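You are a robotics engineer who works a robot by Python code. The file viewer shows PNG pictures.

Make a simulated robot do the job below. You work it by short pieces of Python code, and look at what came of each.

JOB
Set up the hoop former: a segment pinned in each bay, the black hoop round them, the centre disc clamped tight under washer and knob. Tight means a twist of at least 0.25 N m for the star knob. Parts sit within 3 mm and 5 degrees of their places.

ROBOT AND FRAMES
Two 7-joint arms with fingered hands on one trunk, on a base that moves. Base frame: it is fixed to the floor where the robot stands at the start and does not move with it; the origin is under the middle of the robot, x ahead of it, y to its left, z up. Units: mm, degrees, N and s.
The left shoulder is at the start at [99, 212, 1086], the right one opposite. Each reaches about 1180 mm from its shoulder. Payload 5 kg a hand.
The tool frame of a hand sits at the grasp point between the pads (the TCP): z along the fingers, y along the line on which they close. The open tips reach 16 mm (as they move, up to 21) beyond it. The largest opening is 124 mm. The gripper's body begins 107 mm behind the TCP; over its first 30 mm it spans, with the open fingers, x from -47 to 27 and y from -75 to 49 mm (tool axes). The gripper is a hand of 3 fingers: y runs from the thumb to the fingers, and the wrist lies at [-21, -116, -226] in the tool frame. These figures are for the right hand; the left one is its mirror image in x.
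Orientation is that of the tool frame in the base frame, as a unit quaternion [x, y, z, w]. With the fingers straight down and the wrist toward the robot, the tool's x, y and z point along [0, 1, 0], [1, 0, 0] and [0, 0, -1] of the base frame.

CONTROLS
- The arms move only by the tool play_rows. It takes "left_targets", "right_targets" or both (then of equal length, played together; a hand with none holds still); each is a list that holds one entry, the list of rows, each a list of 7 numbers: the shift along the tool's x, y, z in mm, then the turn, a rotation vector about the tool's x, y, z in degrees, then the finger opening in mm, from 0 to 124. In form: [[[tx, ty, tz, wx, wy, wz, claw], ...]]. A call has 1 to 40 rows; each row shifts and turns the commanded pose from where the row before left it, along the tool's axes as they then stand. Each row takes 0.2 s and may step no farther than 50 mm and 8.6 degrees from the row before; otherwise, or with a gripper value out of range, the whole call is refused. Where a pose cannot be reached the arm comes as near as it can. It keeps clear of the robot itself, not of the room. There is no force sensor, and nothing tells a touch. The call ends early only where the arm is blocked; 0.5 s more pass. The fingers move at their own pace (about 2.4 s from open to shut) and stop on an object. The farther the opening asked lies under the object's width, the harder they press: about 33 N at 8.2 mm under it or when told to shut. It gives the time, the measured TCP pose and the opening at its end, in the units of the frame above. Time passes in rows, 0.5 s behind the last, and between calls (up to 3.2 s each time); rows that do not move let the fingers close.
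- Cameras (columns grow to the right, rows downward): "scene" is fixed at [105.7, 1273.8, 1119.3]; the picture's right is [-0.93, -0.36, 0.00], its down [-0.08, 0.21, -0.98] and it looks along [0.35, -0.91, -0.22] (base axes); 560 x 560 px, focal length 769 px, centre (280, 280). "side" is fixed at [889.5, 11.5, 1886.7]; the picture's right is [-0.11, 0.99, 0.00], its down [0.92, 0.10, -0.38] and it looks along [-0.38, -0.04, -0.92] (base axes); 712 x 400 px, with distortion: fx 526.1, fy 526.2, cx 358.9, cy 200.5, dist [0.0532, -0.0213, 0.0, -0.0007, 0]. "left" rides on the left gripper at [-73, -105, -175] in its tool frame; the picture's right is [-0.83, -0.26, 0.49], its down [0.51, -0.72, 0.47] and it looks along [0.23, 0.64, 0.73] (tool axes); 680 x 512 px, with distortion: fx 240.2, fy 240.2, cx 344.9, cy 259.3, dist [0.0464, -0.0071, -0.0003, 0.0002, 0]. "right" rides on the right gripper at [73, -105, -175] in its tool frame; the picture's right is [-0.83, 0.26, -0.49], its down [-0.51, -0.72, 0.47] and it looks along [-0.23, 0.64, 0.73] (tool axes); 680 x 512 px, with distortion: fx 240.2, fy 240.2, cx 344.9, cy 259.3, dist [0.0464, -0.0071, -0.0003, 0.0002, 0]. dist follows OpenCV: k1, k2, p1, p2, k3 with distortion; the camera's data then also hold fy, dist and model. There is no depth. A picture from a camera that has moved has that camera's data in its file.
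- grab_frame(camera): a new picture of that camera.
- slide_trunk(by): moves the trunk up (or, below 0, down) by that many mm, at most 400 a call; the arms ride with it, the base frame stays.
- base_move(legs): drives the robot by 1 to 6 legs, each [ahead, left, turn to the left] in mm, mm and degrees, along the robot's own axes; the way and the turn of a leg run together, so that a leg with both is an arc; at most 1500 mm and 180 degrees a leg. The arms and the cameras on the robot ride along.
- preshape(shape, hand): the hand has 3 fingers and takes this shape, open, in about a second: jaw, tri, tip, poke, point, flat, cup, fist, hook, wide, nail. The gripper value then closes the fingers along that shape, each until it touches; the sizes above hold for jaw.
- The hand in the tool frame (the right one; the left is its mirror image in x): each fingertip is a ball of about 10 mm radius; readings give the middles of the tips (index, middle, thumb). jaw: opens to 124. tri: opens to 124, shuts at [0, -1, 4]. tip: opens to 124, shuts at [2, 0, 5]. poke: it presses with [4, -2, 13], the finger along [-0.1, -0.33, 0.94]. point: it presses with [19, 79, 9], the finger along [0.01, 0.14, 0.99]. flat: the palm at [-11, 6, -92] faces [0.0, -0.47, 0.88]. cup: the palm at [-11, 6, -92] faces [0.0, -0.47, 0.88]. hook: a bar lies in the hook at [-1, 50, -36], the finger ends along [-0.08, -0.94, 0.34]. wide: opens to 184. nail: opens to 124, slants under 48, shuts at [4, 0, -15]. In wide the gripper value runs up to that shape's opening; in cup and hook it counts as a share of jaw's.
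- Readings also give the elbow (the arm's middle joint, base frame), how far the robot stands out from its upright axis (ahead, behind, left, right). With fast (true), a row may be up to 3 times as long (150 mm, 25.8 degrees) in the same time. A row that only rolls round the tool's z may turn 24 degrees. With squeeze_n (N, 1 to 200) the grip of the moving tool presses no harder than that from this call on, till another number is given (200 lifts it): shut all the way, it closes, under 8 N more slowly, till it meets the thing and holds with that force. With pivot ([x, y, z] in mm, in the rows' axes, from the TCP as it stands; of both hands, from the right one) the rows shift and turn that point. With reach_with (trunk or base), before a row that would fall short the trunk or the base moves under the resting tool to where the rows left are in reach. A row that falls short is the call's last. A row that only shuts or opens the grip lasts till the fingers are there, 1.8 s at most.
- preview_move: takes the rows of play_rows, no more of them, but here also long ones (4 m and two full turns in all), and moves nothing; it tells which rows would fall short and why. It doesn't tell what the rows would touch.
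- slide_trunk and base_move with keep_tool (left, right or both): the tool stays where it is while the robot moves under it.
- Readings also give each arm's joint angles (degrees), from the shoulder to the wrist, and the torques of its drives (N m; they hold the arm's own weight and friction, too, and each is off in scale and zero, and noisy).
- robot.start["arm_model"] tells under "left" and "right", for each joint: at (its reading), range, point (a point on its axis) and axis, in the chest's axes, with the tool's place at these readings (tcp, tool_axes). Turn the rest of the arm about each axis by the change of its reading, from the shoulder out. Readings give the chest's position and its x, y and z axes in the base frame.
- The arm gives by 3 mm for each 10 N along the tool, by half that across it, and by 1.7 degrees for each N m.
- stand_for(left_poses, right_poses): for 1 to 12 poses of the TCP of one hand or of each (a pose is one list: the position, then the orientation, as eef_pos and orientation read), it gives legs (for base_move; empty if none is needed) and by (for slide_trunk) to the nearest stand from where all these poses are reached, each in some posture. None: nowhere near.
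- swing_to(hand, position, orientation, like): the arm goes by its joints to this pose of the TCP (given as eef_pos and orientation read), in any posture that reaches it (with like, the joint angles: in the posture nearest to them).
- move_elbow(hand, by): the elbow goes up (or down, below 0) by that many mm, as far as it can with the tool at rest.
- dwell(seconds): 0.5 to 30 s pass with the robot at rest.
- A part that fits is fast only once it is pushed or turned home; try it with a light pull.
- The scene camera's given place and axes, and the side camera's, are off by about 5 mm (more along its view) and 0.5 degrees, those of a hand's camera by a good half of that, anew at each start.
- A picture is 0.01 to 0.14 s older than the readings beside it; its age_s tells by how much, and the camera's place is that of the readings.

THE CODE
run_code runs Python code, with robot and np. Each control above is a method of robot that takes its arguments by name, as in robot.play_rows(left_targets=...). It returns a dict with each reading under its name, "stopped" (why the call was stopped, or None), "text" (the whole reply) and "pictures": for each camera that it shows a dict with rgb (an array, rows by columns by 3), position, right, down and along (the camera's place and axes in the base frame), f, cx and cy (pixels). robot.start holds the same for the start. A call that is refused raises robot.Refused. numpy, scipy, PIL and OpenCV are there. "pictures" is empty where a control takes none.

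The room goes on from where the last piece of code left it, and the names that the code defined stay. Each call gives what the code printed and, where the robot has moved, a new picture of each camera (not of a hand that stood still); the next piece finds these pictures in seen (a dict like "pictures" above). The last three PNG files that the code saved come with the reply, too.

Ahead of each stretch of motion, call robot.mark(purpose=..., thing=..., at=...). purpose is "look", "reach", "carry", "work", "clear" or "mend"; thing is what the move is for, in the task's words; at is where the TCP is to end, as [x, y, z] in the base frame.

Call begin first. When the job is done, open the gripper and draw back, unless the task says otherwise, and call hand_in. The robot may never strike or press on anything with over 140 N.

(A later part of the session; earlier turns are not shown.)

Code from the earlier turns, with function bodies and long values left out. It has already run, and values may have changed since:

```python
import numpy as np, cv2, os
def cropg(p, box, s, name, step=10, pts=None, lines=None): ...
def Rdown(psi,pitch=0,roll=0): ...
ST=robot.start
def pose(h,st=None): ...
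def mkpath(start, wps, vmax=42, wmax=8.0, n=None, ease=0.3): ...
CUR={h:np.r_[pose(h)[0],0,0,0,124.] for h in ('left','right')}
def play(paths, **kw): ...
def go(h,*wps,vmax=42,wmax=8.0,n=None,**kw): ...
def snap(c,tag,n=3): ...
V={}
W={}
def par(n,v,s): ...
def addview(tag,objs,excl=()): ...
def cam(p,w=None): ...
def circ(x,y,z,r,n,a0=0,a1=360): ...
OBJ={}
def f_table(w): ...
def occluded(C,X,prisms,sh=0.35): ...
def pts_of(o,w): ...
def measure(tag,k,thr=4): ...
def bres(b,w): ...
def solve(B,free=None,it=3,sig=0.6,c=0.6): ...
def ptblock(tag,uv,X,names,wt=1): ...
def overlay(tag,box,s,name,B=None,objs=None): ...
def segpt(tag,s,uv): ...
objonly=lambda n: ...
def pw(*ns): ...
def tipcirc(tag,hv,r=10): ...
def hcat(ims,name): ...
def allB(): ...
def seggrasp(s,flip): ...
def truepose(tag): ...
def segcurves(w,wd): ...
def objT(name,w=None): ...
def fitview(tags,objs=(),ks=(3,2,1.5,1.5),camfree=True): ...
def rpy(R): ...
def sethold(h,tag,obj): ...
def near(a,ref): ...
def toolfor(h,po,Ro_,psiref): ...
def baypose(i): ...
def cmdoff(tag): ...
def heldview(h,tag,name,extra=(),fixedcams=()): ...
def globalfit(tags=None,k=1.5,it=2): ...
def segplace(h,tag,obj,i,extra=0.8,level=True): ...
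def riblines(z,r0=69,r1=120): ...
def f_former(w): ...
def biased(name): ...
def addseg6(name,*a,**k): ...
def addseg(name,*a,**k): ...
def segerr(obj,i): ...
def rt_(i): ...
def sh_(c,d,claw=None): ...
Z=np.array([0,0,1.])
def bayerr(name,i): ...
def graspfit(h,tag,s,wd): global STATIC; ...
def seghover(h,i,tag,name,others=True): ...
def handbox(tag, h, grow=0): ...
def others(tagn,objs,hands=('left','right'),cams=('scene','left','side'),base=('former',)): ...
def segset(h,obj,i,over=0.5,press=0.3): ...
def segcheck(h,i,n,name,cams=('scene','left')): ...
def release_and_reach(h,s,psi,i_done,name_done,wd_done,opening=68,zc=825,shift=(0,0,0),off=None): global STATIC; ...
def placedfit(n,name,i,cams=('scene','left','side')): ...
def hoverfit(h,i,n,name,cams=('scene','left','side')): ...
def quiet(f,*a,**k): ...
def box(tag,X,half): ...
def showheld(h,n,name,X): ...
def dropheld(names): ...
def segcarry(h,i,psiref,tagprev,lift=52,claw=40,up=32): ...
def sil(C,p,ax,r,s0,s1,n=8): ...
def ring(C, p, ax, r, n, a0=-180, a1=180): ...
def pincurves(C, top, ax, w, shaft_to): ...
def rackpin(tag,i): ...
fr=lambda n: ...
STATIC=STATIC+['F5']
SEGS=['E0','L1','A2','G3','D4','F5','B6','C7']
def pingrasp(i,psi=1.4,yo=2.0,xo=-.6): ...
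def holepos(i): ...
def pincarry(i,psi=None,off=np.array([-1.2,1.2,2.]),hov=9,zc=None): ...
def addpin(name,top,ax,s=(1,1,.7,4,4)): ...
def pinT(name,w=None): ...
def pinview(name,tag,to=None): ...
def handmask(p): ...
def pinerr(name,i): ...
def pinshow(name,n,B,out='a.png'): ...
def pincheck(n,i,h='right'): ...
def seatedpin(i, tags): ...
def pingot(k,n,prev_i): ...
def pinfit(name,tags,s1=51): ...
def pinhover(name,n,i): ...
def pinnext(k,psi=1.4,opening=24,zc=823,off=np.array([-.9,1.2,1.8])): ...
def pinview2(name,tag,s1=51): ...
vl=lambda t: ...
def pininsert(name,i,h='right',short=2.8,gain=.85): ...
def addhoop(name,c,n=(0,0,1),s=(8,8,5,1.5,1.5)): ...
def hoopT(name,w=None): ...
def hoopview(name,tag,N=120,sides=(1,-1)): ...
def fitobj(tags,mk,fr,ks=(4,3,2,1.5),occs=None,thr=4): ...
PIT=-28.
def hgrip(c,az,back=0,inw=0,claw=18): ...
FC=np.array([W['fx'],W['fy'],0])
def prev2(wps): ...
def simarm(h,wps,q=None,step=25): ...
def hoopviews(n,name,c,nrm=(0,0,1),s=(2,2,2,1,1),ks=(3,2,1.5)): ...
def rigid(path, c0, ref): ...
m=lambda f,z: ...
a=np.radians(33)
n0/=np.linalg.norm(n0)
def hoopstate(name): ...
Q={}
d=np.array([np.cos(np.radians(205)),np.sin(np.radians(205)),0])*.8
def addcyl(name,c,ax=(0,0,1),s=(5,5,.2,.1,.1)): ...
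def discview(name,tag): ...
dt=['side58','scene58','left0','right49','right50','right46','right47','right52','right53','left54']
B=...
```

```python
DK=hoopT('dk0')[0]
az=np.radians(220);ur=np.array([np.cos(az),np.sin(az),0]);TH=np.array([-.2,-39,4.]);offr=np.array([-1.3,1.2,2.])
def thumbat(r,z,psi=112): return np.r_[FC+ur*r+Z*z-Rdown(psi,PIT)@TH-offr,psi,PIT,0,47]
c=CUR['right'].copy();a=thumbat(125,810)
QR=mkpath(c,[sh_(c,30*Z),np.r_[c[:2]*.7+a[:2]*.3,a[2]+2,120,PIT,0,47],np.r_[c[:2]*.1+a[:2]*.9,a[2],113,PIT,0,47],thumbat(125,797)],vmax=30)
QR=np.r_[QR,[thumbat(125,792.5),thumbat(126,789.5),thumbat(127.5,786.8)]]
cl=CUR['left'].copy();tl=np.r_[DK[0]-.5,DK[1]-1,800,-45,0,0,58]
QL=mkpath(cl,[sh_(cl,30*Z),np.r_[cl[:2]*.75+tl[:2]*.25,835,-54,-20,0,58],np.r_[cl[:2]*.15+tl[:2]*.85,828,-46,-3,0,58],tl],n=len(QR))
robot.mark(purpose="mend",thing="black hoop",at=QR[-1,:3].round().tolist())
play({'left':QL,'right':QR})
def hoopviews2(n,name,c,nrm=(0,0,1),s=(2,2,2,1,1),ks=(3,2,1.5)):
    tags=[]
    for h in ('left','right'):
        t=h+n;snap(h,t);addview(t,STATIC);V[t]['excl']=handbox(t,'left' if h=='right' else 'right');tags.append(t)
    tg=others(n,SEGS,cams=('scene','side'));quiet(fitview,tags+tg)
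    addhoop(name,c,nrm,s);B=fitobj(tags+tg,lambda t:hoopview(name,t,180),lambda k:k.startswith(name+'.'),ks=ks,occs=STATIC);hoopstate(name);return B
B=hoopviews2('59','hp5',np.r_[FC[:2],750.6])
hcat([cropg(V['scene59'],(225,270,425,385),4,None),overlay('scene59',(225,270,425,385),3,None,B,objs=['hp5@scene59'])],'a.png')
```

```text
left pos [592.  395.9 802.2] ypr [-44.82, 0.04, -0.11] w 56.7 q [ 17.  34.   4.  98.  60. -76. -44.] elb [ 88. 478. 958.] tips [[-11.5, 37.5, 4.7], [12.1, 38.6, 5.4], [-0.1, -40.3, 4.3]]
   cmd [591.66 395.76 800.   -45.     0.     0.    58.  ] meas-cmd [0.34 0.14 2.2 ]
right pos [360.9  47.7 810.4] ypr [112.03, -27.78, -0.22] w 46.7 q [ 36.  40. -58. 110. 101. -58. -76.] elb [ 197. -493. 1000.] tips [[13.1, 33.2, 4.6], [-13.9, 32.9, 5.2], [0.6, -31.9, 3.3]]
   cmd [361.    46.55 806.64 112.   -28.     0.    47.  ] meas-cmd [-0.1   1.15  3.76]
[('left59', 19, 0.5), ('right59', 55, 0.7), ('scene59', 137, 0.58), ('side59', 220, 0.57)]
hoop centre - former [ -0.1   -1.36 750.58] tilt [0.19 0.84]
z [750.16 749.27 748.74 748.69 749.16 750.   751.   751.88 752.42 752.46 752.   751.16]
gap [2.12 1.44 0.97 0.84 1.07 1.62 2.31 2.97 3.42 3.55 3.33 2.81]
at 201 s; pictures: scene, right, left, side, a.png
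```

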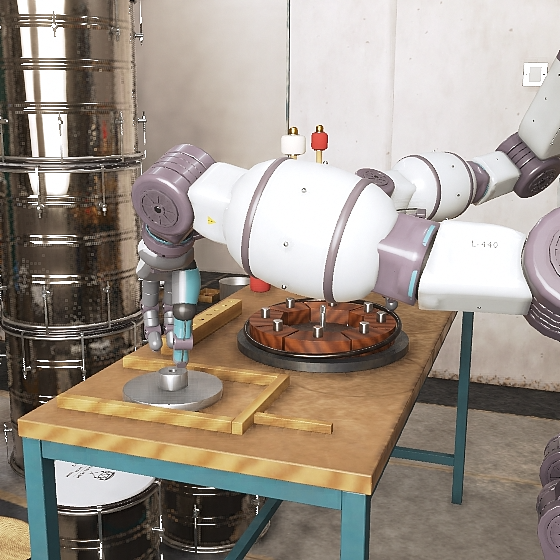

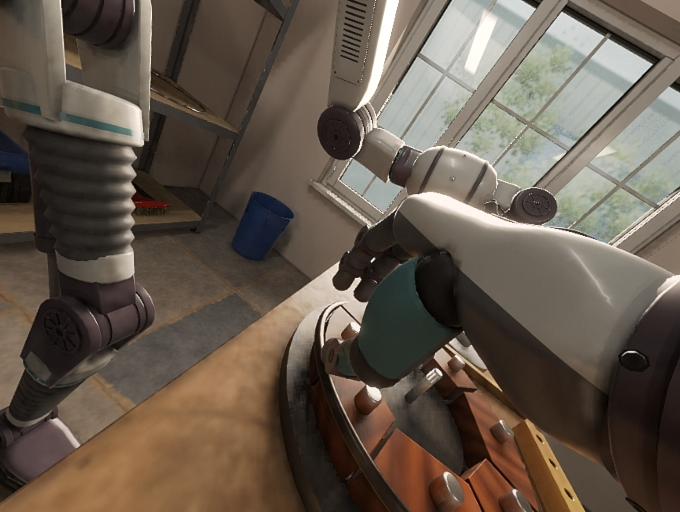

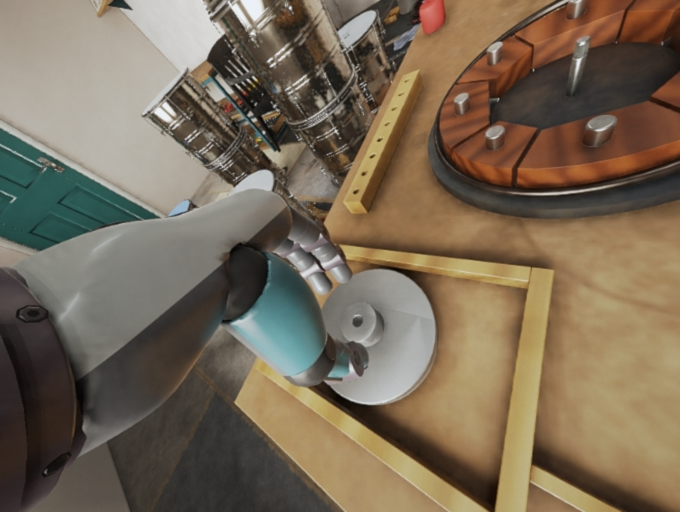

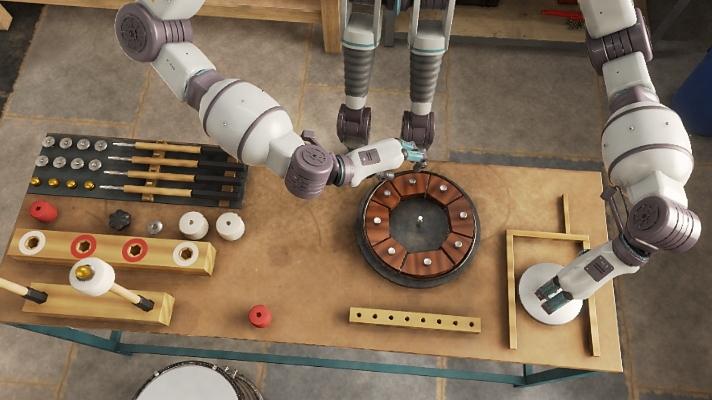

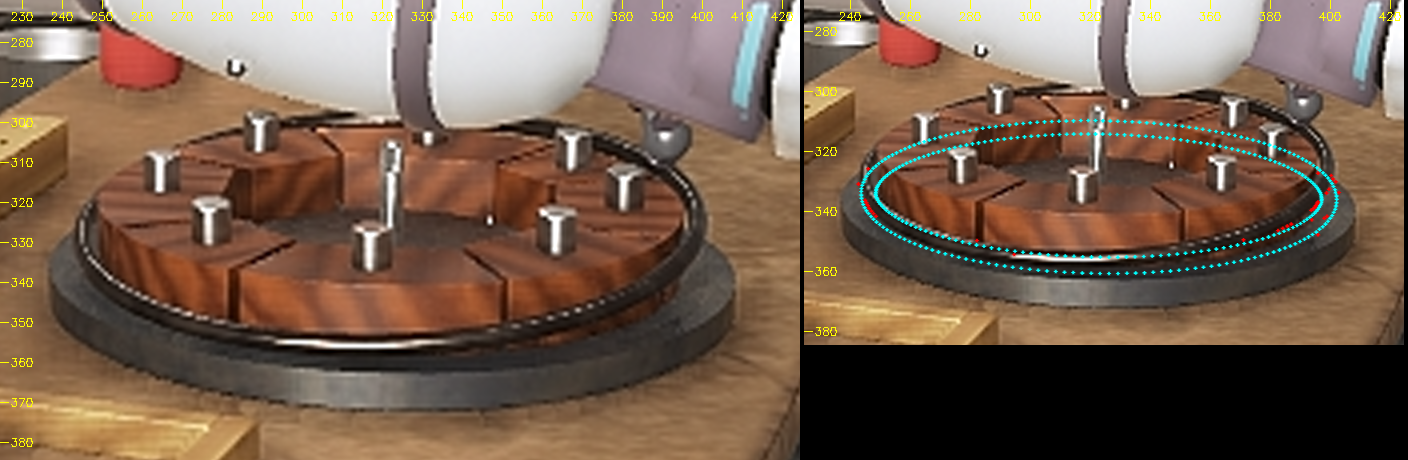

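```python
a=np.radians(75);n0=np.array([np.cos(a)*.1,np.sin(a)*.1,1]);n0/=np.linalg.norm(n0)
V['scene59']['excl']=[(240,250,430,303)]
addhoop('hp5',np.r_[FC[:2],764],n0,(2,2,3,3,3));B=fitobj(['left59','right59','scene59','side59'],lambda t:hoopview('hp5',t,180),lambda k:k.startswith('hp5.'),ks=(4,3,2,1.5,1.5),occs=STATIC);hoopstate('hp5')
overlay('scene59',(225,280,425,385),6,'a.png',B,objs=['hp5@scene59'])
hcat([cropg(V['right59'],(270,280,470,512),3.3,None,20),overlay('right59',(270,280,470,512),3.3,None,B,objs=['hp5@right59'])],'b.png')
p,R=truepose('right59');X=p+R@np.array(ST['right_fingertips'][2]);print('thumb',X-FC,np.linalg.norm(X[:2]-FC[:2]),np.degrees(np.arctan2(*(X-FC)[1::-1])),cmdoff('right59'))
B=fitview(['side59','left59','right59'],SEGS,ks=(2,1.5),camfree=False)
for i,s in enumerate(SEGS): bayerr(s,i)
cropg(V['side59'],(350,160,490,300),7,'c.png',10);
```

```text
[('left59', 18, 0.08), ('right59', 85, 0.31), ('scene59', 212, 0.33), ('side59', 216, 0.46)]
hoop centre - former [  0.79   0.18 764.32] tilt [1.45 5.99]
z [761.11 754.84 751.11 750.92 754.32 760.41 767.54 773.81 777.54 777.73 774.33 768.24]
gap [2.96 2.64 2.08 1.69 1.58 1.55 1.37 1.08 0.97 1.32 2.06 2.74]
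thumb [-100.37  -76.75  792.77] 126.35384780545571 -142.59554857123618 [-1.05  1.24  3.94 -0.02  0.17 -0.2 ]
side59 [('former', 115, 0.17), ('E0', 56, 0.17), ('L1', 73, 0.15), ('A2', 61, 0.2), ('G3', 68, 0.11), ('D4', 69, 0.19), ('F5', 81, 0.17), ('B6', 64, 0.36), ('C7', 47, 0.22)]
left59 [('former', 13, 0.22), ('table', 4, 0.05), ('L1', 3, 0.13), ('A2', 21, 0.11)]
right59 [('former', 36, 0.2), ('table', 33, 0.22), ('L1', 9, 0.17), ('D4', 59, 0.27), ('G3', 48, 0.26), ('E0', 29, 0.2), ('B6', 37, 0.11), ('C7', 37, 0.6), ('F5', 26, 0.13)]
E0 radial -0.96 tangential -0.50 yaw -0.07
L1 radial -0.89 tangential -0.17 yaw -0.74
A2 radial 0.06 tangential 0.58 yaw -0.19
G3 radial 0.98 tangential 0.74 yaw 0.01
D4 radial 0.64 tangential 0.07 yaw 0.50
F5 radial -0.27 tangential 0.27 yaw 0.17
B6 radial -0.94 tangential 0.31 yaw 0.06
C7 radial -0.91 tangential 0.22 yaw 0.75
at 201 s; pictures: a.png, b.png, c.png
```

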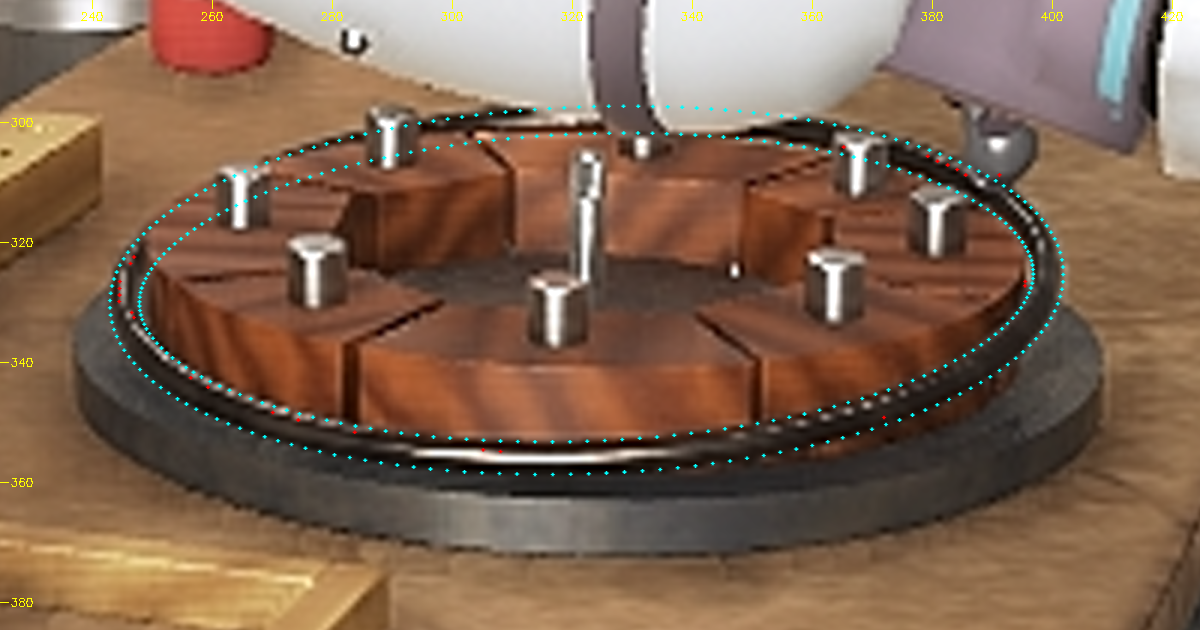

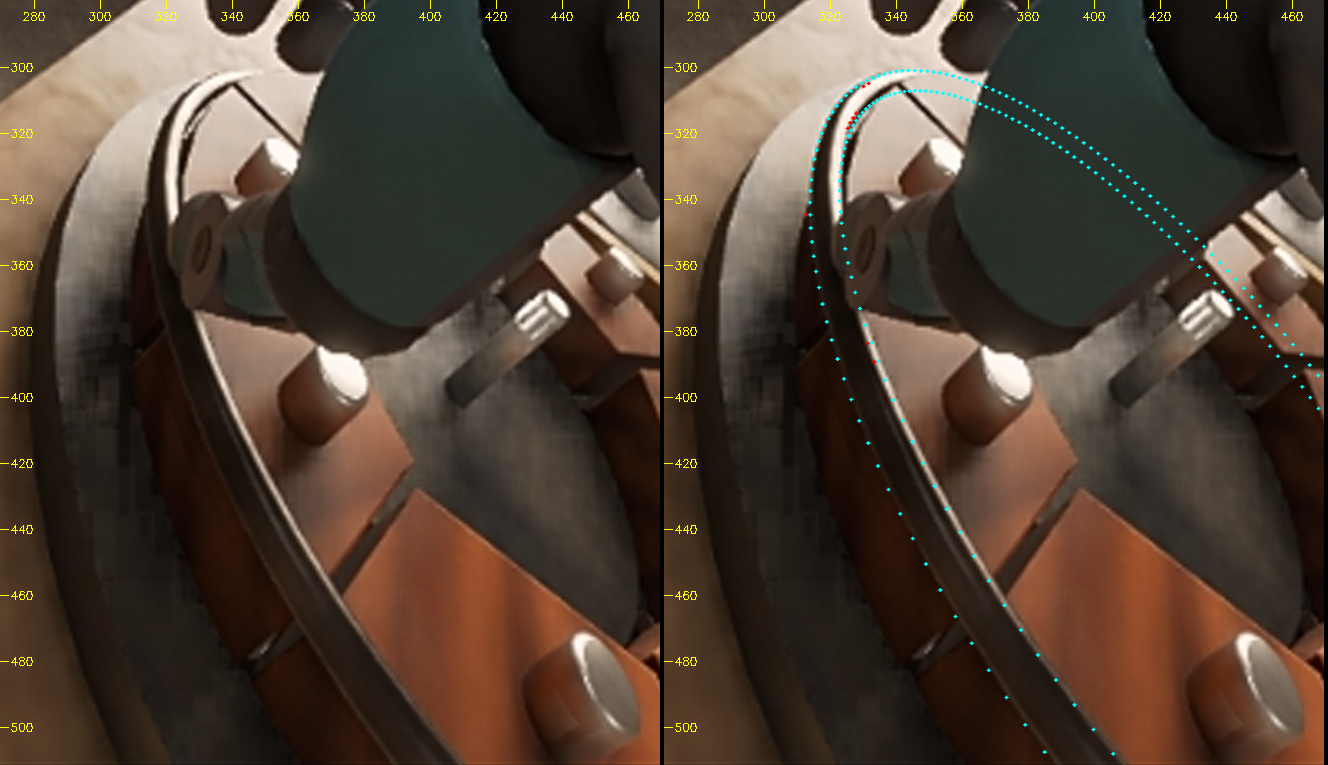

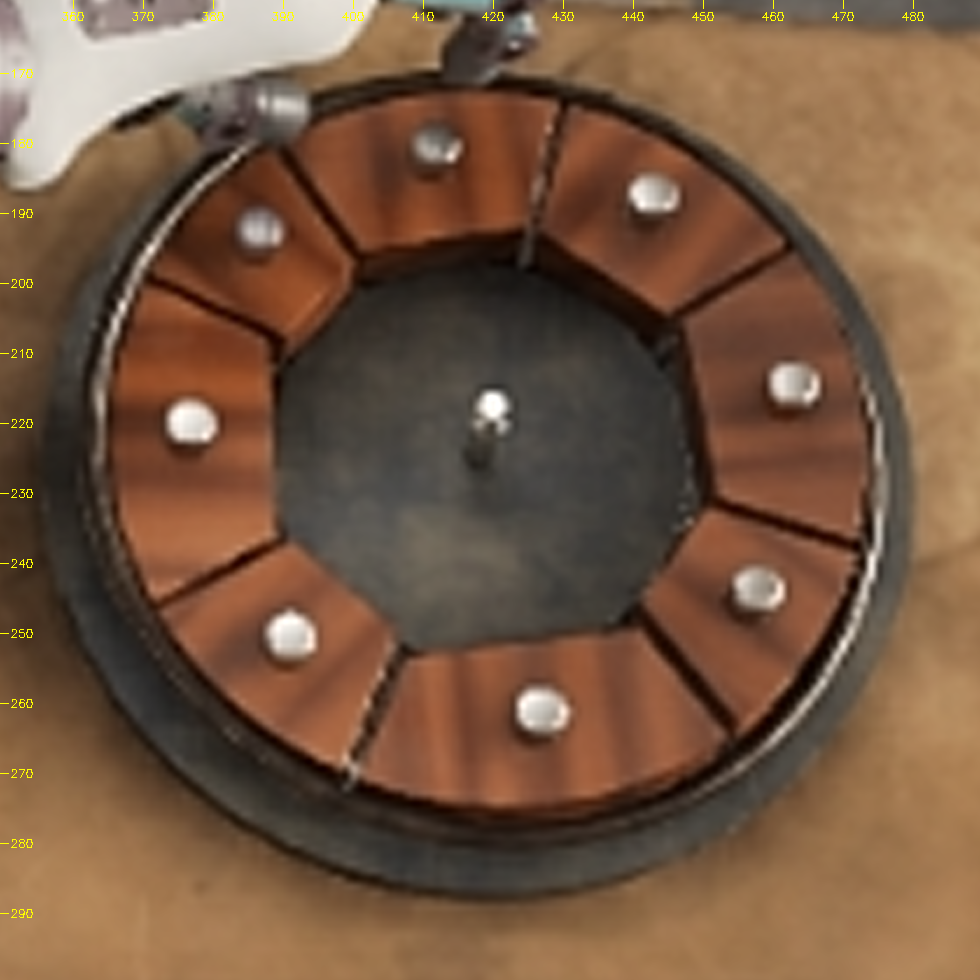

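```python
TH=np.array([0,-34.5,3.5]);offr=np.array([-1.1,1.2,2.])
def thumbat(azd,r,z,psi=112):
    a=np.radians(azd);return np.r_[FC+np.array([np.cos(a),np.sin(a),0])*r+Z*z-Rdown(psi,PIT)@TH-offr,psi,PIT,0,47]
c=CUR['right'].copy()
QR=np.array([sh_(c,7*Z),thumbat(224,124,802),thumbat(236,122.5,802),thumbat(243,122.5,799),thumbat(243,122.5,795),thumbat(243,124,792),thumbat(243,125.5,789.5),thumbat(243,127.5,787.5),thumbat(243,129,786)])
robot.mark(purpose="mend",thing="black hoop",at=QR[-1,:3].round().tolist())
play({'right':QR})
for c_ in ('scene','right','side'): snap(c_,c_+'60')
cropg(V['scene60'],(225,280,425,385),6,'a.png');
```

```text
right pos [401.2  11.  809.2] ypr [112.03, -27.78, -0.22] w 46.3 q [ 37.  40. -56. 105. 106. -62. -81.] elb [ 203. -500. 1010.] tips [[13.1, 33.2, 4.6], [-13.9, 32.9, 5.2], [-1.6, -29.8, 2.6]]
   cmd [401.49  10.17 803.29 112.   -28.     0.    47.  ] meas-cmd [-0.29  0.83  5.91]
at 204 s; pictures: scene, right, side, a.png
```

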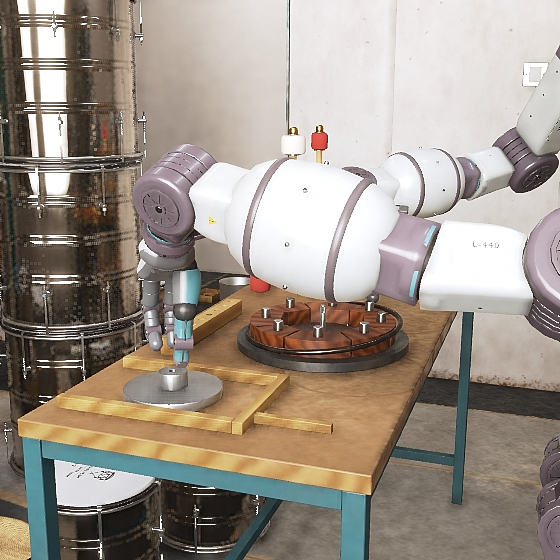

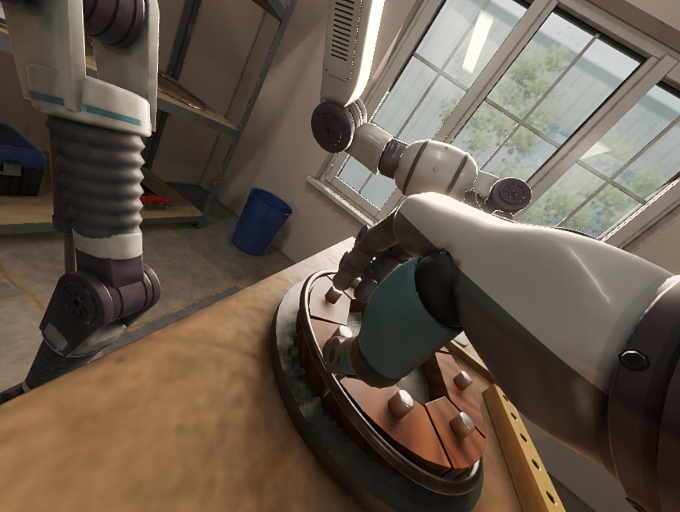

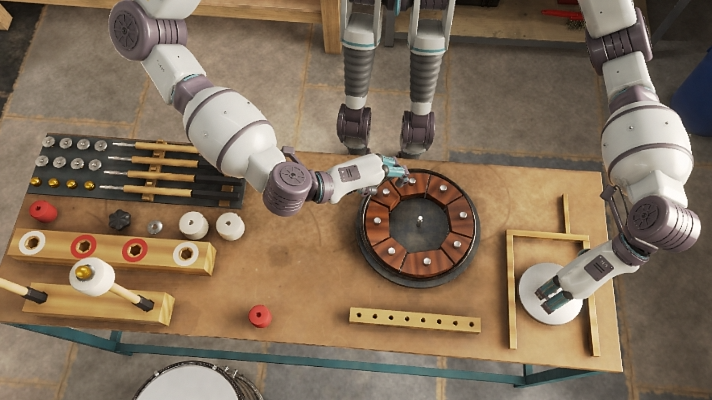

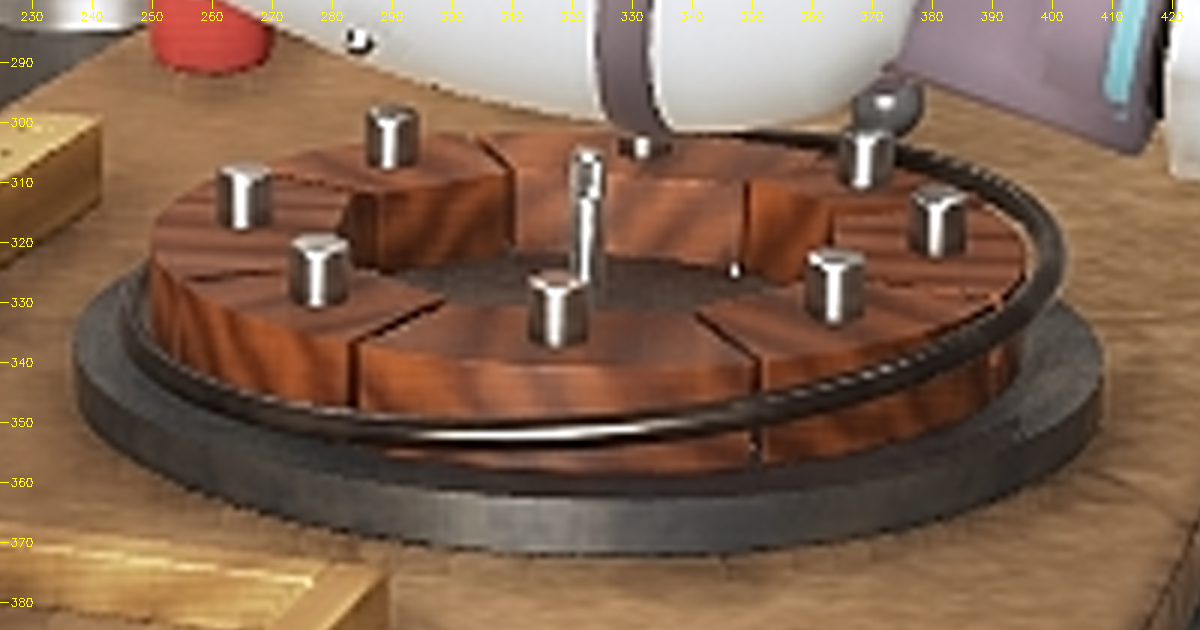

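```python
addview('right60',STATIC);tg=others('60',SEGS,cams=('scene','side','left'));V['scene60']['excl']=[(240,250,430,302)];quiet(fitview,['right60']+tg)
a=np.radians(20);n0=np.array([np.cos(a)*.1,np.sin(a)*.1,1]);n0/=np.linalg.norm(n0)
addhoop('hp6',np.r_[FC[:2],764],n0,(3,3,3,3,3));B=fitobj(['left60','right60','scene60','side60'],lambda t:hoopview('hp6',t,180),lambda k:k.startswith('hp6.'),ks=(4,3,2,1.5,1.5),occs=STATIC);hoopstate('hp6')
overlay('scene60',(225,280,425,385),6,'a.png',B,objs=['hp6@scene60'])
hcat([cropg(V['right60'],(260,250,490,512),3,None,20),overlay('right60',(260,250,490,512),3,None,B,objs=['hp6@right60'])],'b.png')
hcat([cropg(V['left60'],(420,0,680,230),3,None,20),cropg(V['side60'],(350,160,490,300),5,None,10)],'c.png')
p,R=truepose('right60');X=p+R@np.array(ST['right_fingertips'][2]);print('thumb',X-FC,np.linalg.norm(X[:2]-FC[:2]),np.degrees(np.arctan2(*(X-FC)[1::-1])),cmdoff('right60'))
```

```text
[('left60', 62, 0.29), ('right60', 160, 0.36), ('scene60', 217, 0.23), ('side60', 209, 0.38)]
hoop centre - former [ -0.41  -1.99 763.28] tilt [4.77 3.47]
z [752.64 750.18 751.23 755.5  761.86 768.6  773.92 776.38 775.33 771.05 764.69 757.95]
gap [ 1.38  0.2  -0.29 -0.02  0.68  1.46  2.18  2.89  3.57  3.97  3.73  2.77]
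thumb [ -57.9  -110.57  793.73] 124.81791877290753 -117.63946028715962 [-0.59  1.57  6.6   0.05  0.26 -0.29]
at 204 s; pictures: a.png, b.png, c.png
```

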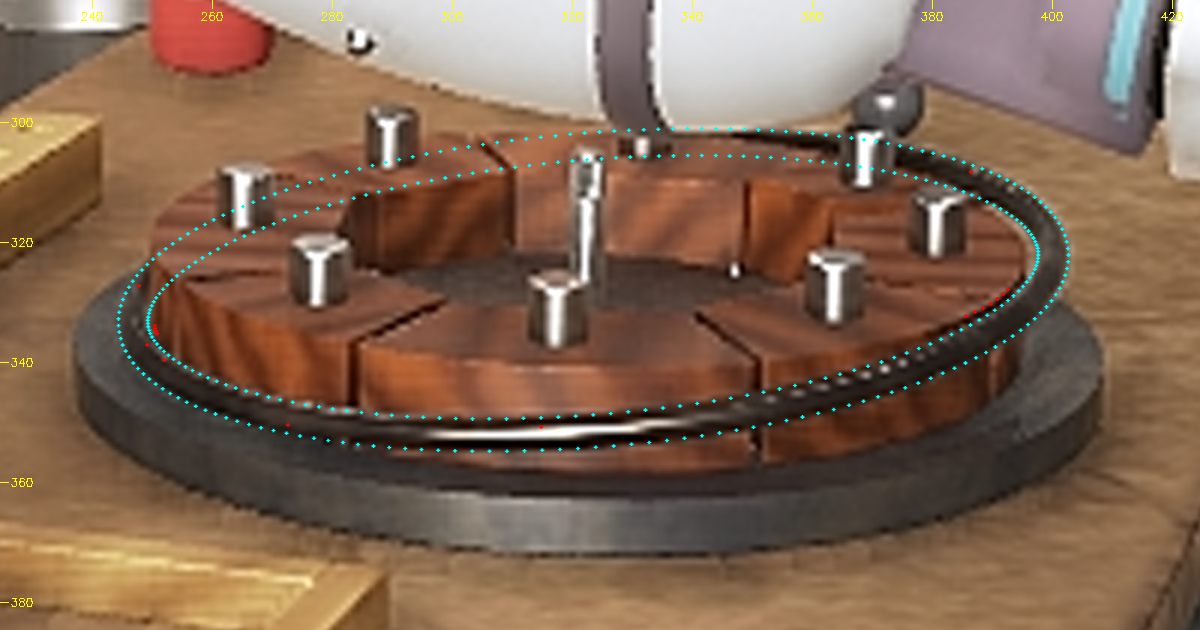

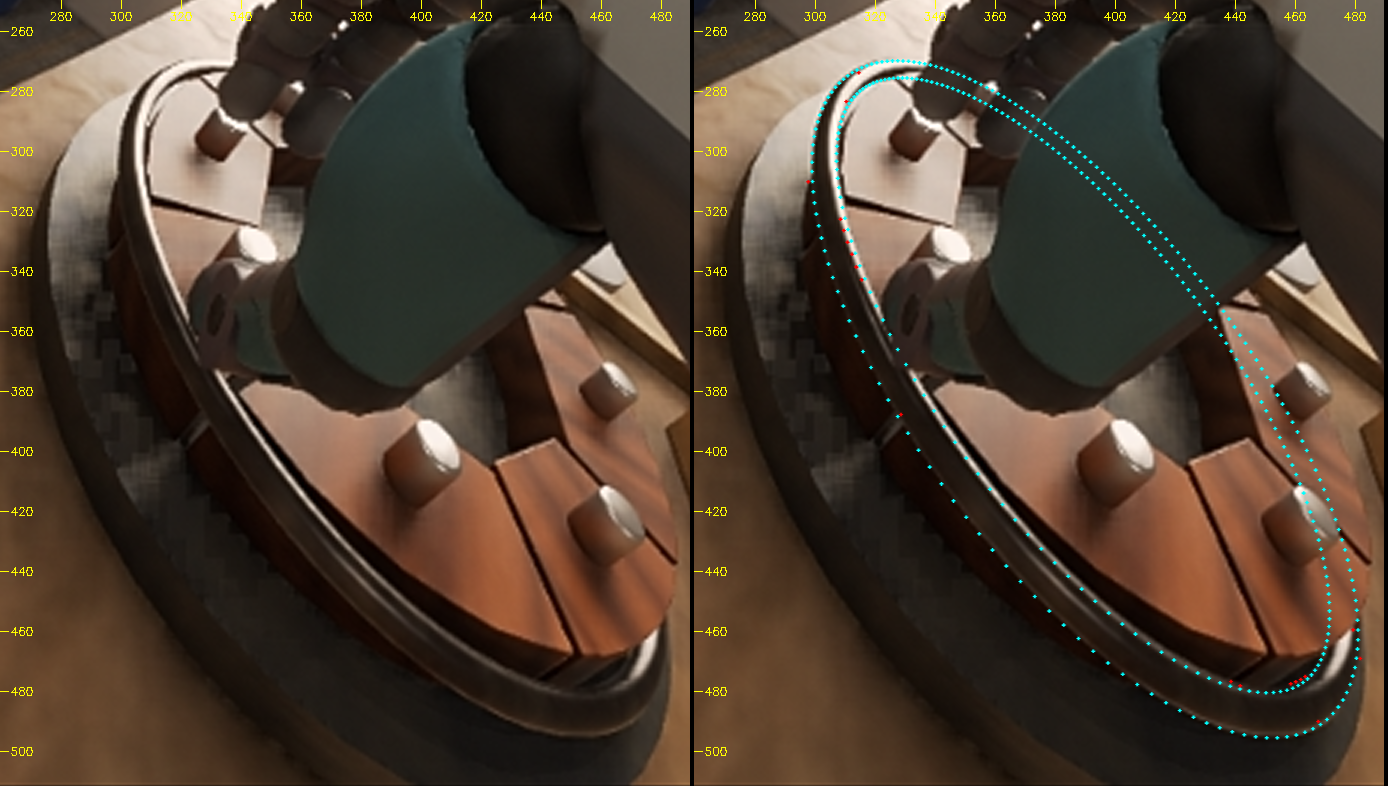

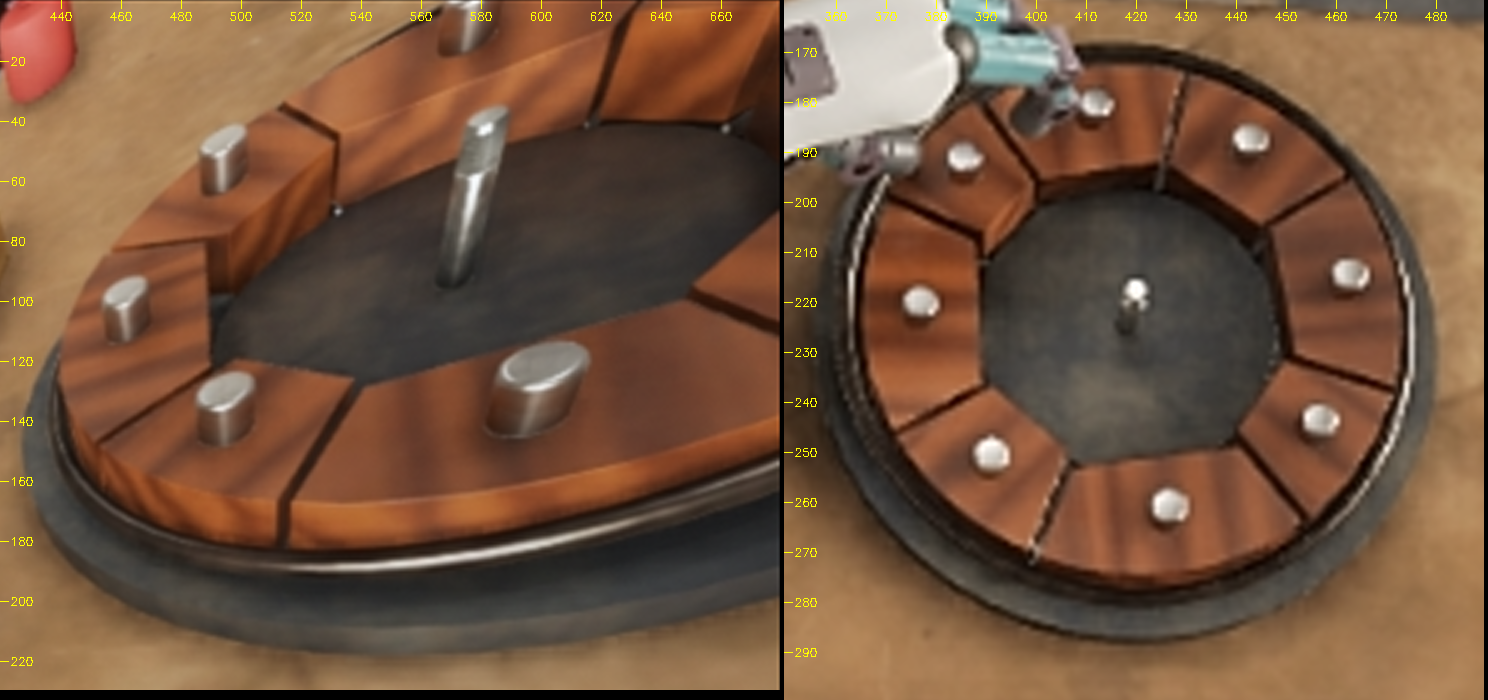

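```python
import inspect
from PIL import Image
for c in ['scene','side','right','left']:
    r=robot.grab_frame(camera=c)
    Image.fromarray(r['pictures'][c]['rgb']).save(f'/tmp/now_{c}.png')
print(r['text'][:1500])
```

```text
taken
at 204 s; pictures: now_side.png, now_right.png, now_left.png
```

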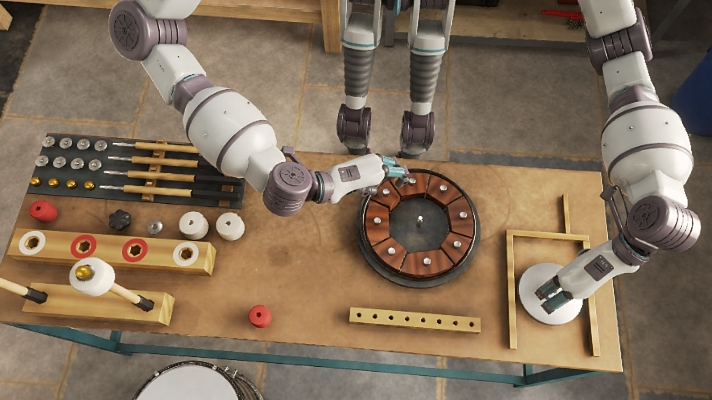

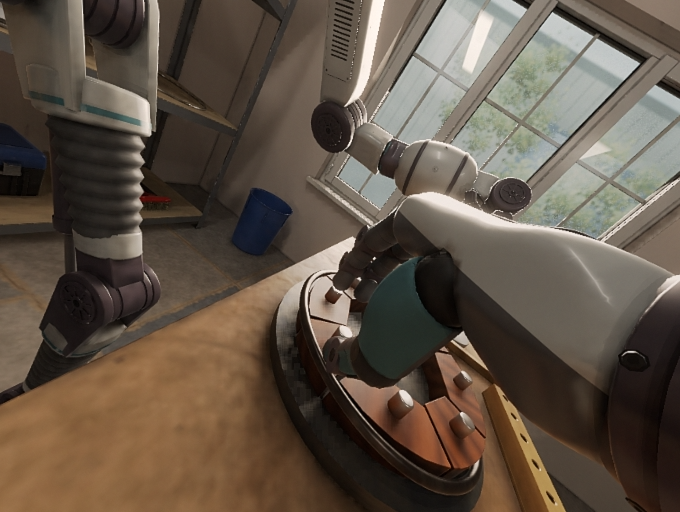

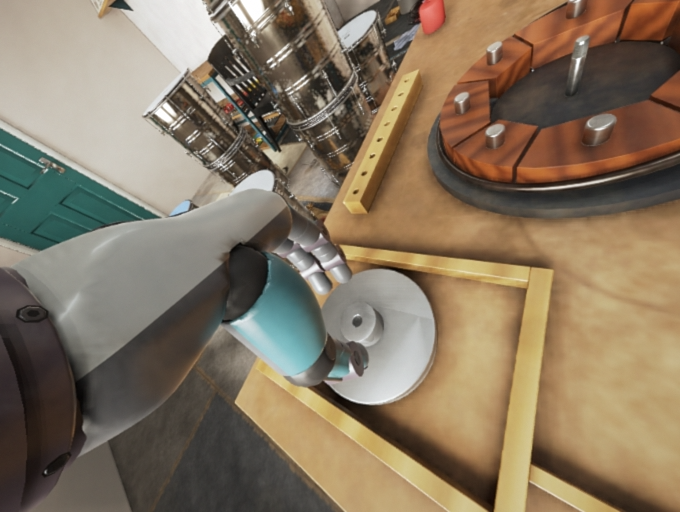

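```python
snap('right','r61',5);snap('scene','s61',5);snap('side','d61',5);snap('left','l61',5)
cropg(V['r61'],(265,255,445,460),5,'/tmp/a.png',20)
cropg(V['s61'],(205,260,445,395),4.5,'/tmp/b.png',20)
cropg(V['l61'],(420,0,680,230),4,'/tmp/c.png',20)
hoopstate('hp6');print(W['Ro'],W['hR'],W['hr'])
print(SEGS,STATIC)
```

```text
hoop centre - former [ -0.41  -1.99 763.28] tilt [4.77 3.47]
z [752.64 750.18 751.23 755.5  761.86 768.6  773.92 776.38 775.33 771.05 764.69 757.95]
gap [ 1.38  0.2  -0.29 -0.02  0.68  1.46  2.18  2.89  3.57  3.97  3.73  2.77]
121.86949610325485 128.07743152863503 4.095930604987113
['E0', 'L1', 'A2', 'G3', 'D4', 'F5', 'B6', 'C7'] ['former', 'table', 'L1', 'D4', 'A2', 'G3', 'E0', 'B6', 'C7', 'F5']
at 204 s; pictures: a.png, b.png, c.png
```

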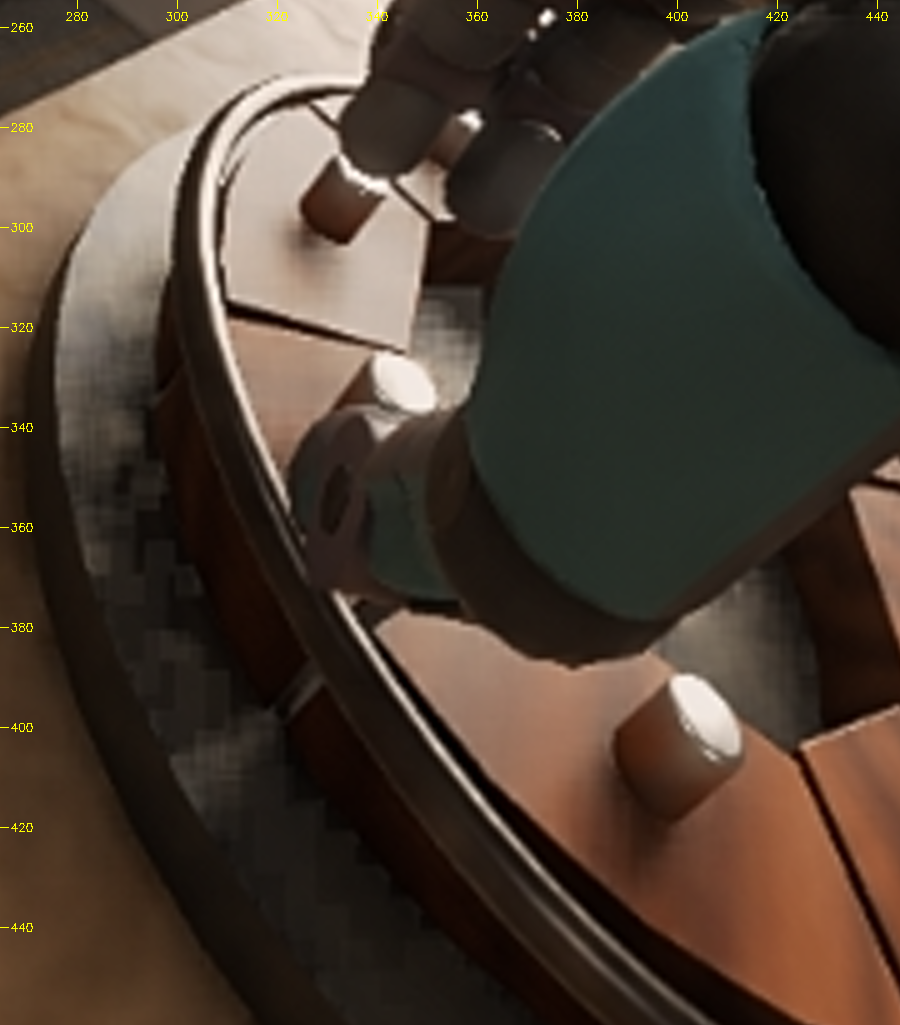

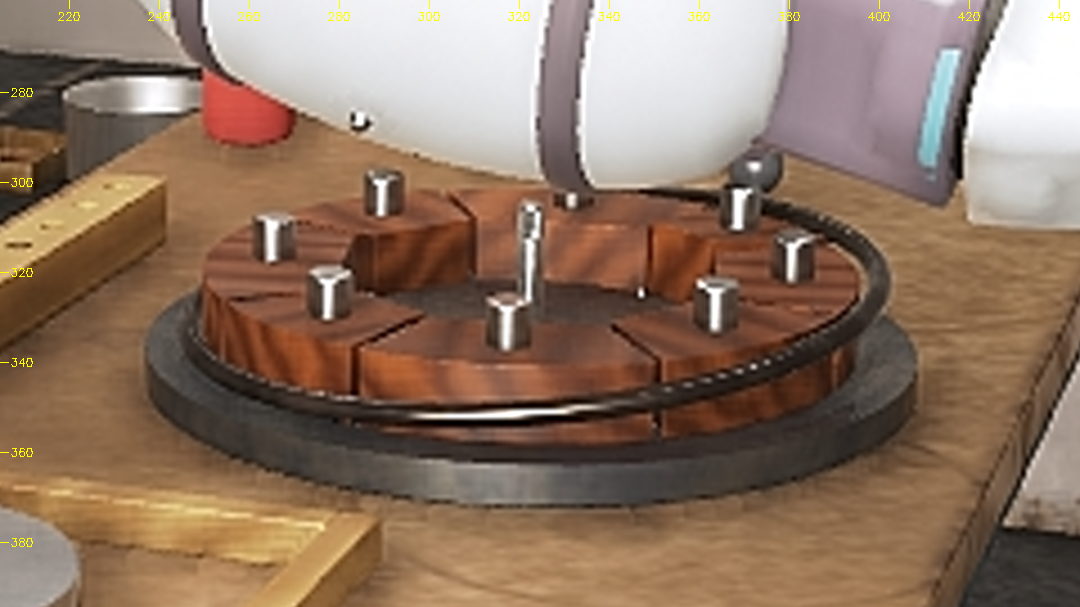

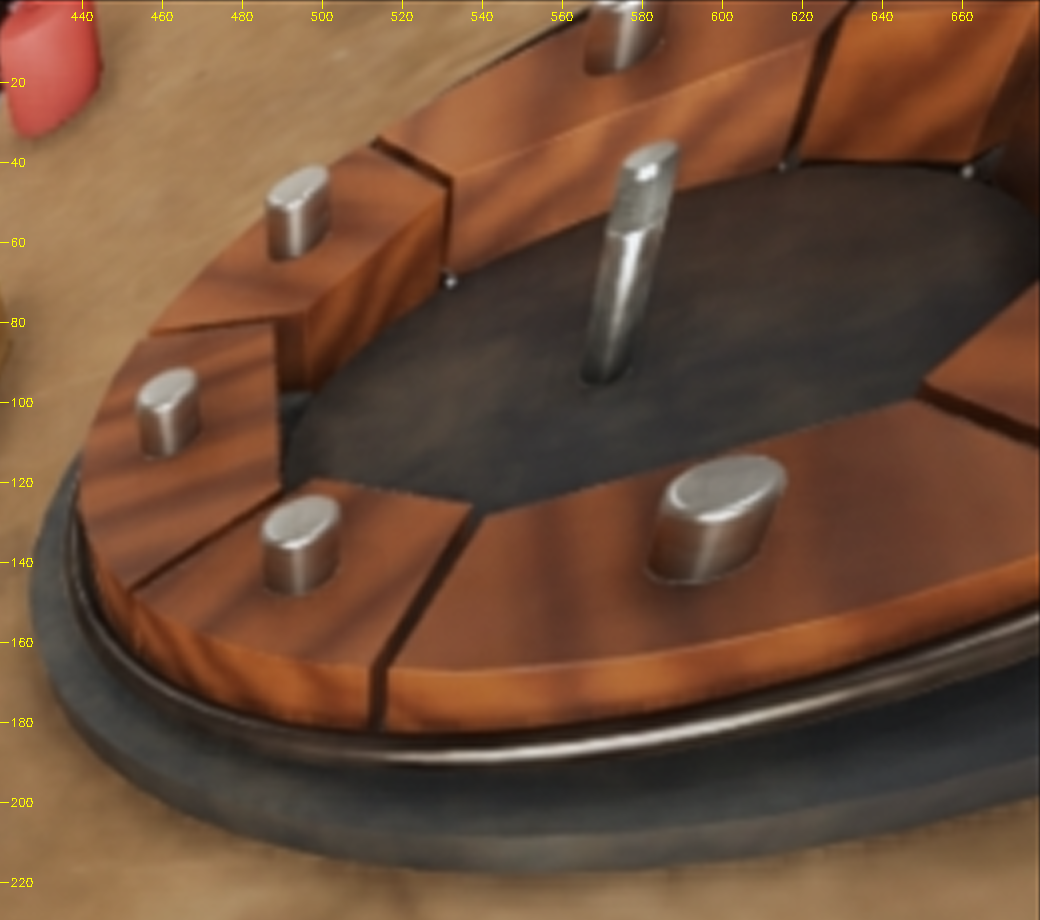

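```python
th=CUR['right'][:3]+Rdown(112,PIT)@TH+offr-FC
print(FC,th,np.hypot(*th[:2]),np.degrees(np.arctan2(th[1],th[0]))%360, TH, offr)
print(pose('right')[0]-CUR['right'][:3], ST['right_fingertips'])
r0=np.hypot(*th[:2]);z0=th[2]
wps=[thumbat(a,r,z) for a,r,z in [(239,r0,z0),(234,r0,z0-.5),(229,r0,z0-1)]]
print(np.array(wps))
```

```text
[469.75  99.59   0.  ] [ -58.56 -114.94  786.  ] 129.0 243.0 [  0.  -34.5   3.5] [-1.1  1.2  2. ]
[-0.29  0.83  5.91] [[13.1, 33.2, 4.6], [-13.9, 32.9, 5.2], [-1.6, -29.8, 2.6]]
[[393.62  14.54 803.29 112.   -28.     0.    47.  ]
 [384.23  20.75 802.79 112.   -28.     0.    47.  ]
 [375.42  27.76 802.29 112.   -28.     0.    47.  ]]
at 204 s; pictures: none, as the robot has not moved
```

```python
robot.mark(purpose='mend',thing='black hoop',at=[float(x) for x in wps[-1][:3]])
r=go('right',*wps,n=8)
print(ST['right_fingertips'])
snap('right','r62',3);snap('scene','s62',3)
cropg(V['r62'],(265,255,445,460),4,'/tmp/a.png',20)
cropg(V['s62'],(205,260,445,395),4.5,'/tmp/b.png',20)
```

```text
right pos [374.9  28.5 803.3] ypr [111.85, -28.05, 0.01] w 49.4 q [ 36.  40. -56. 108. 103. -60. -79.] elb [ 192. -494. 1003.] tips [[13.1, 33.2, 4.6], [-13.9, 32.9, 5.2], [1.3, -35.7, 3.3]]
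   cmd [375.42  27.76 802.29 112.   -28.     0.    47.  ] meas-cmd [-0.52  0.74  1.01]
[[13.1, 33.2, 4.6], [-13.9, 32.9, 5.2], [1.3, -35.7, 3.3]]
at 206 s; pictures: scene, right, side, a.png, b.png
```

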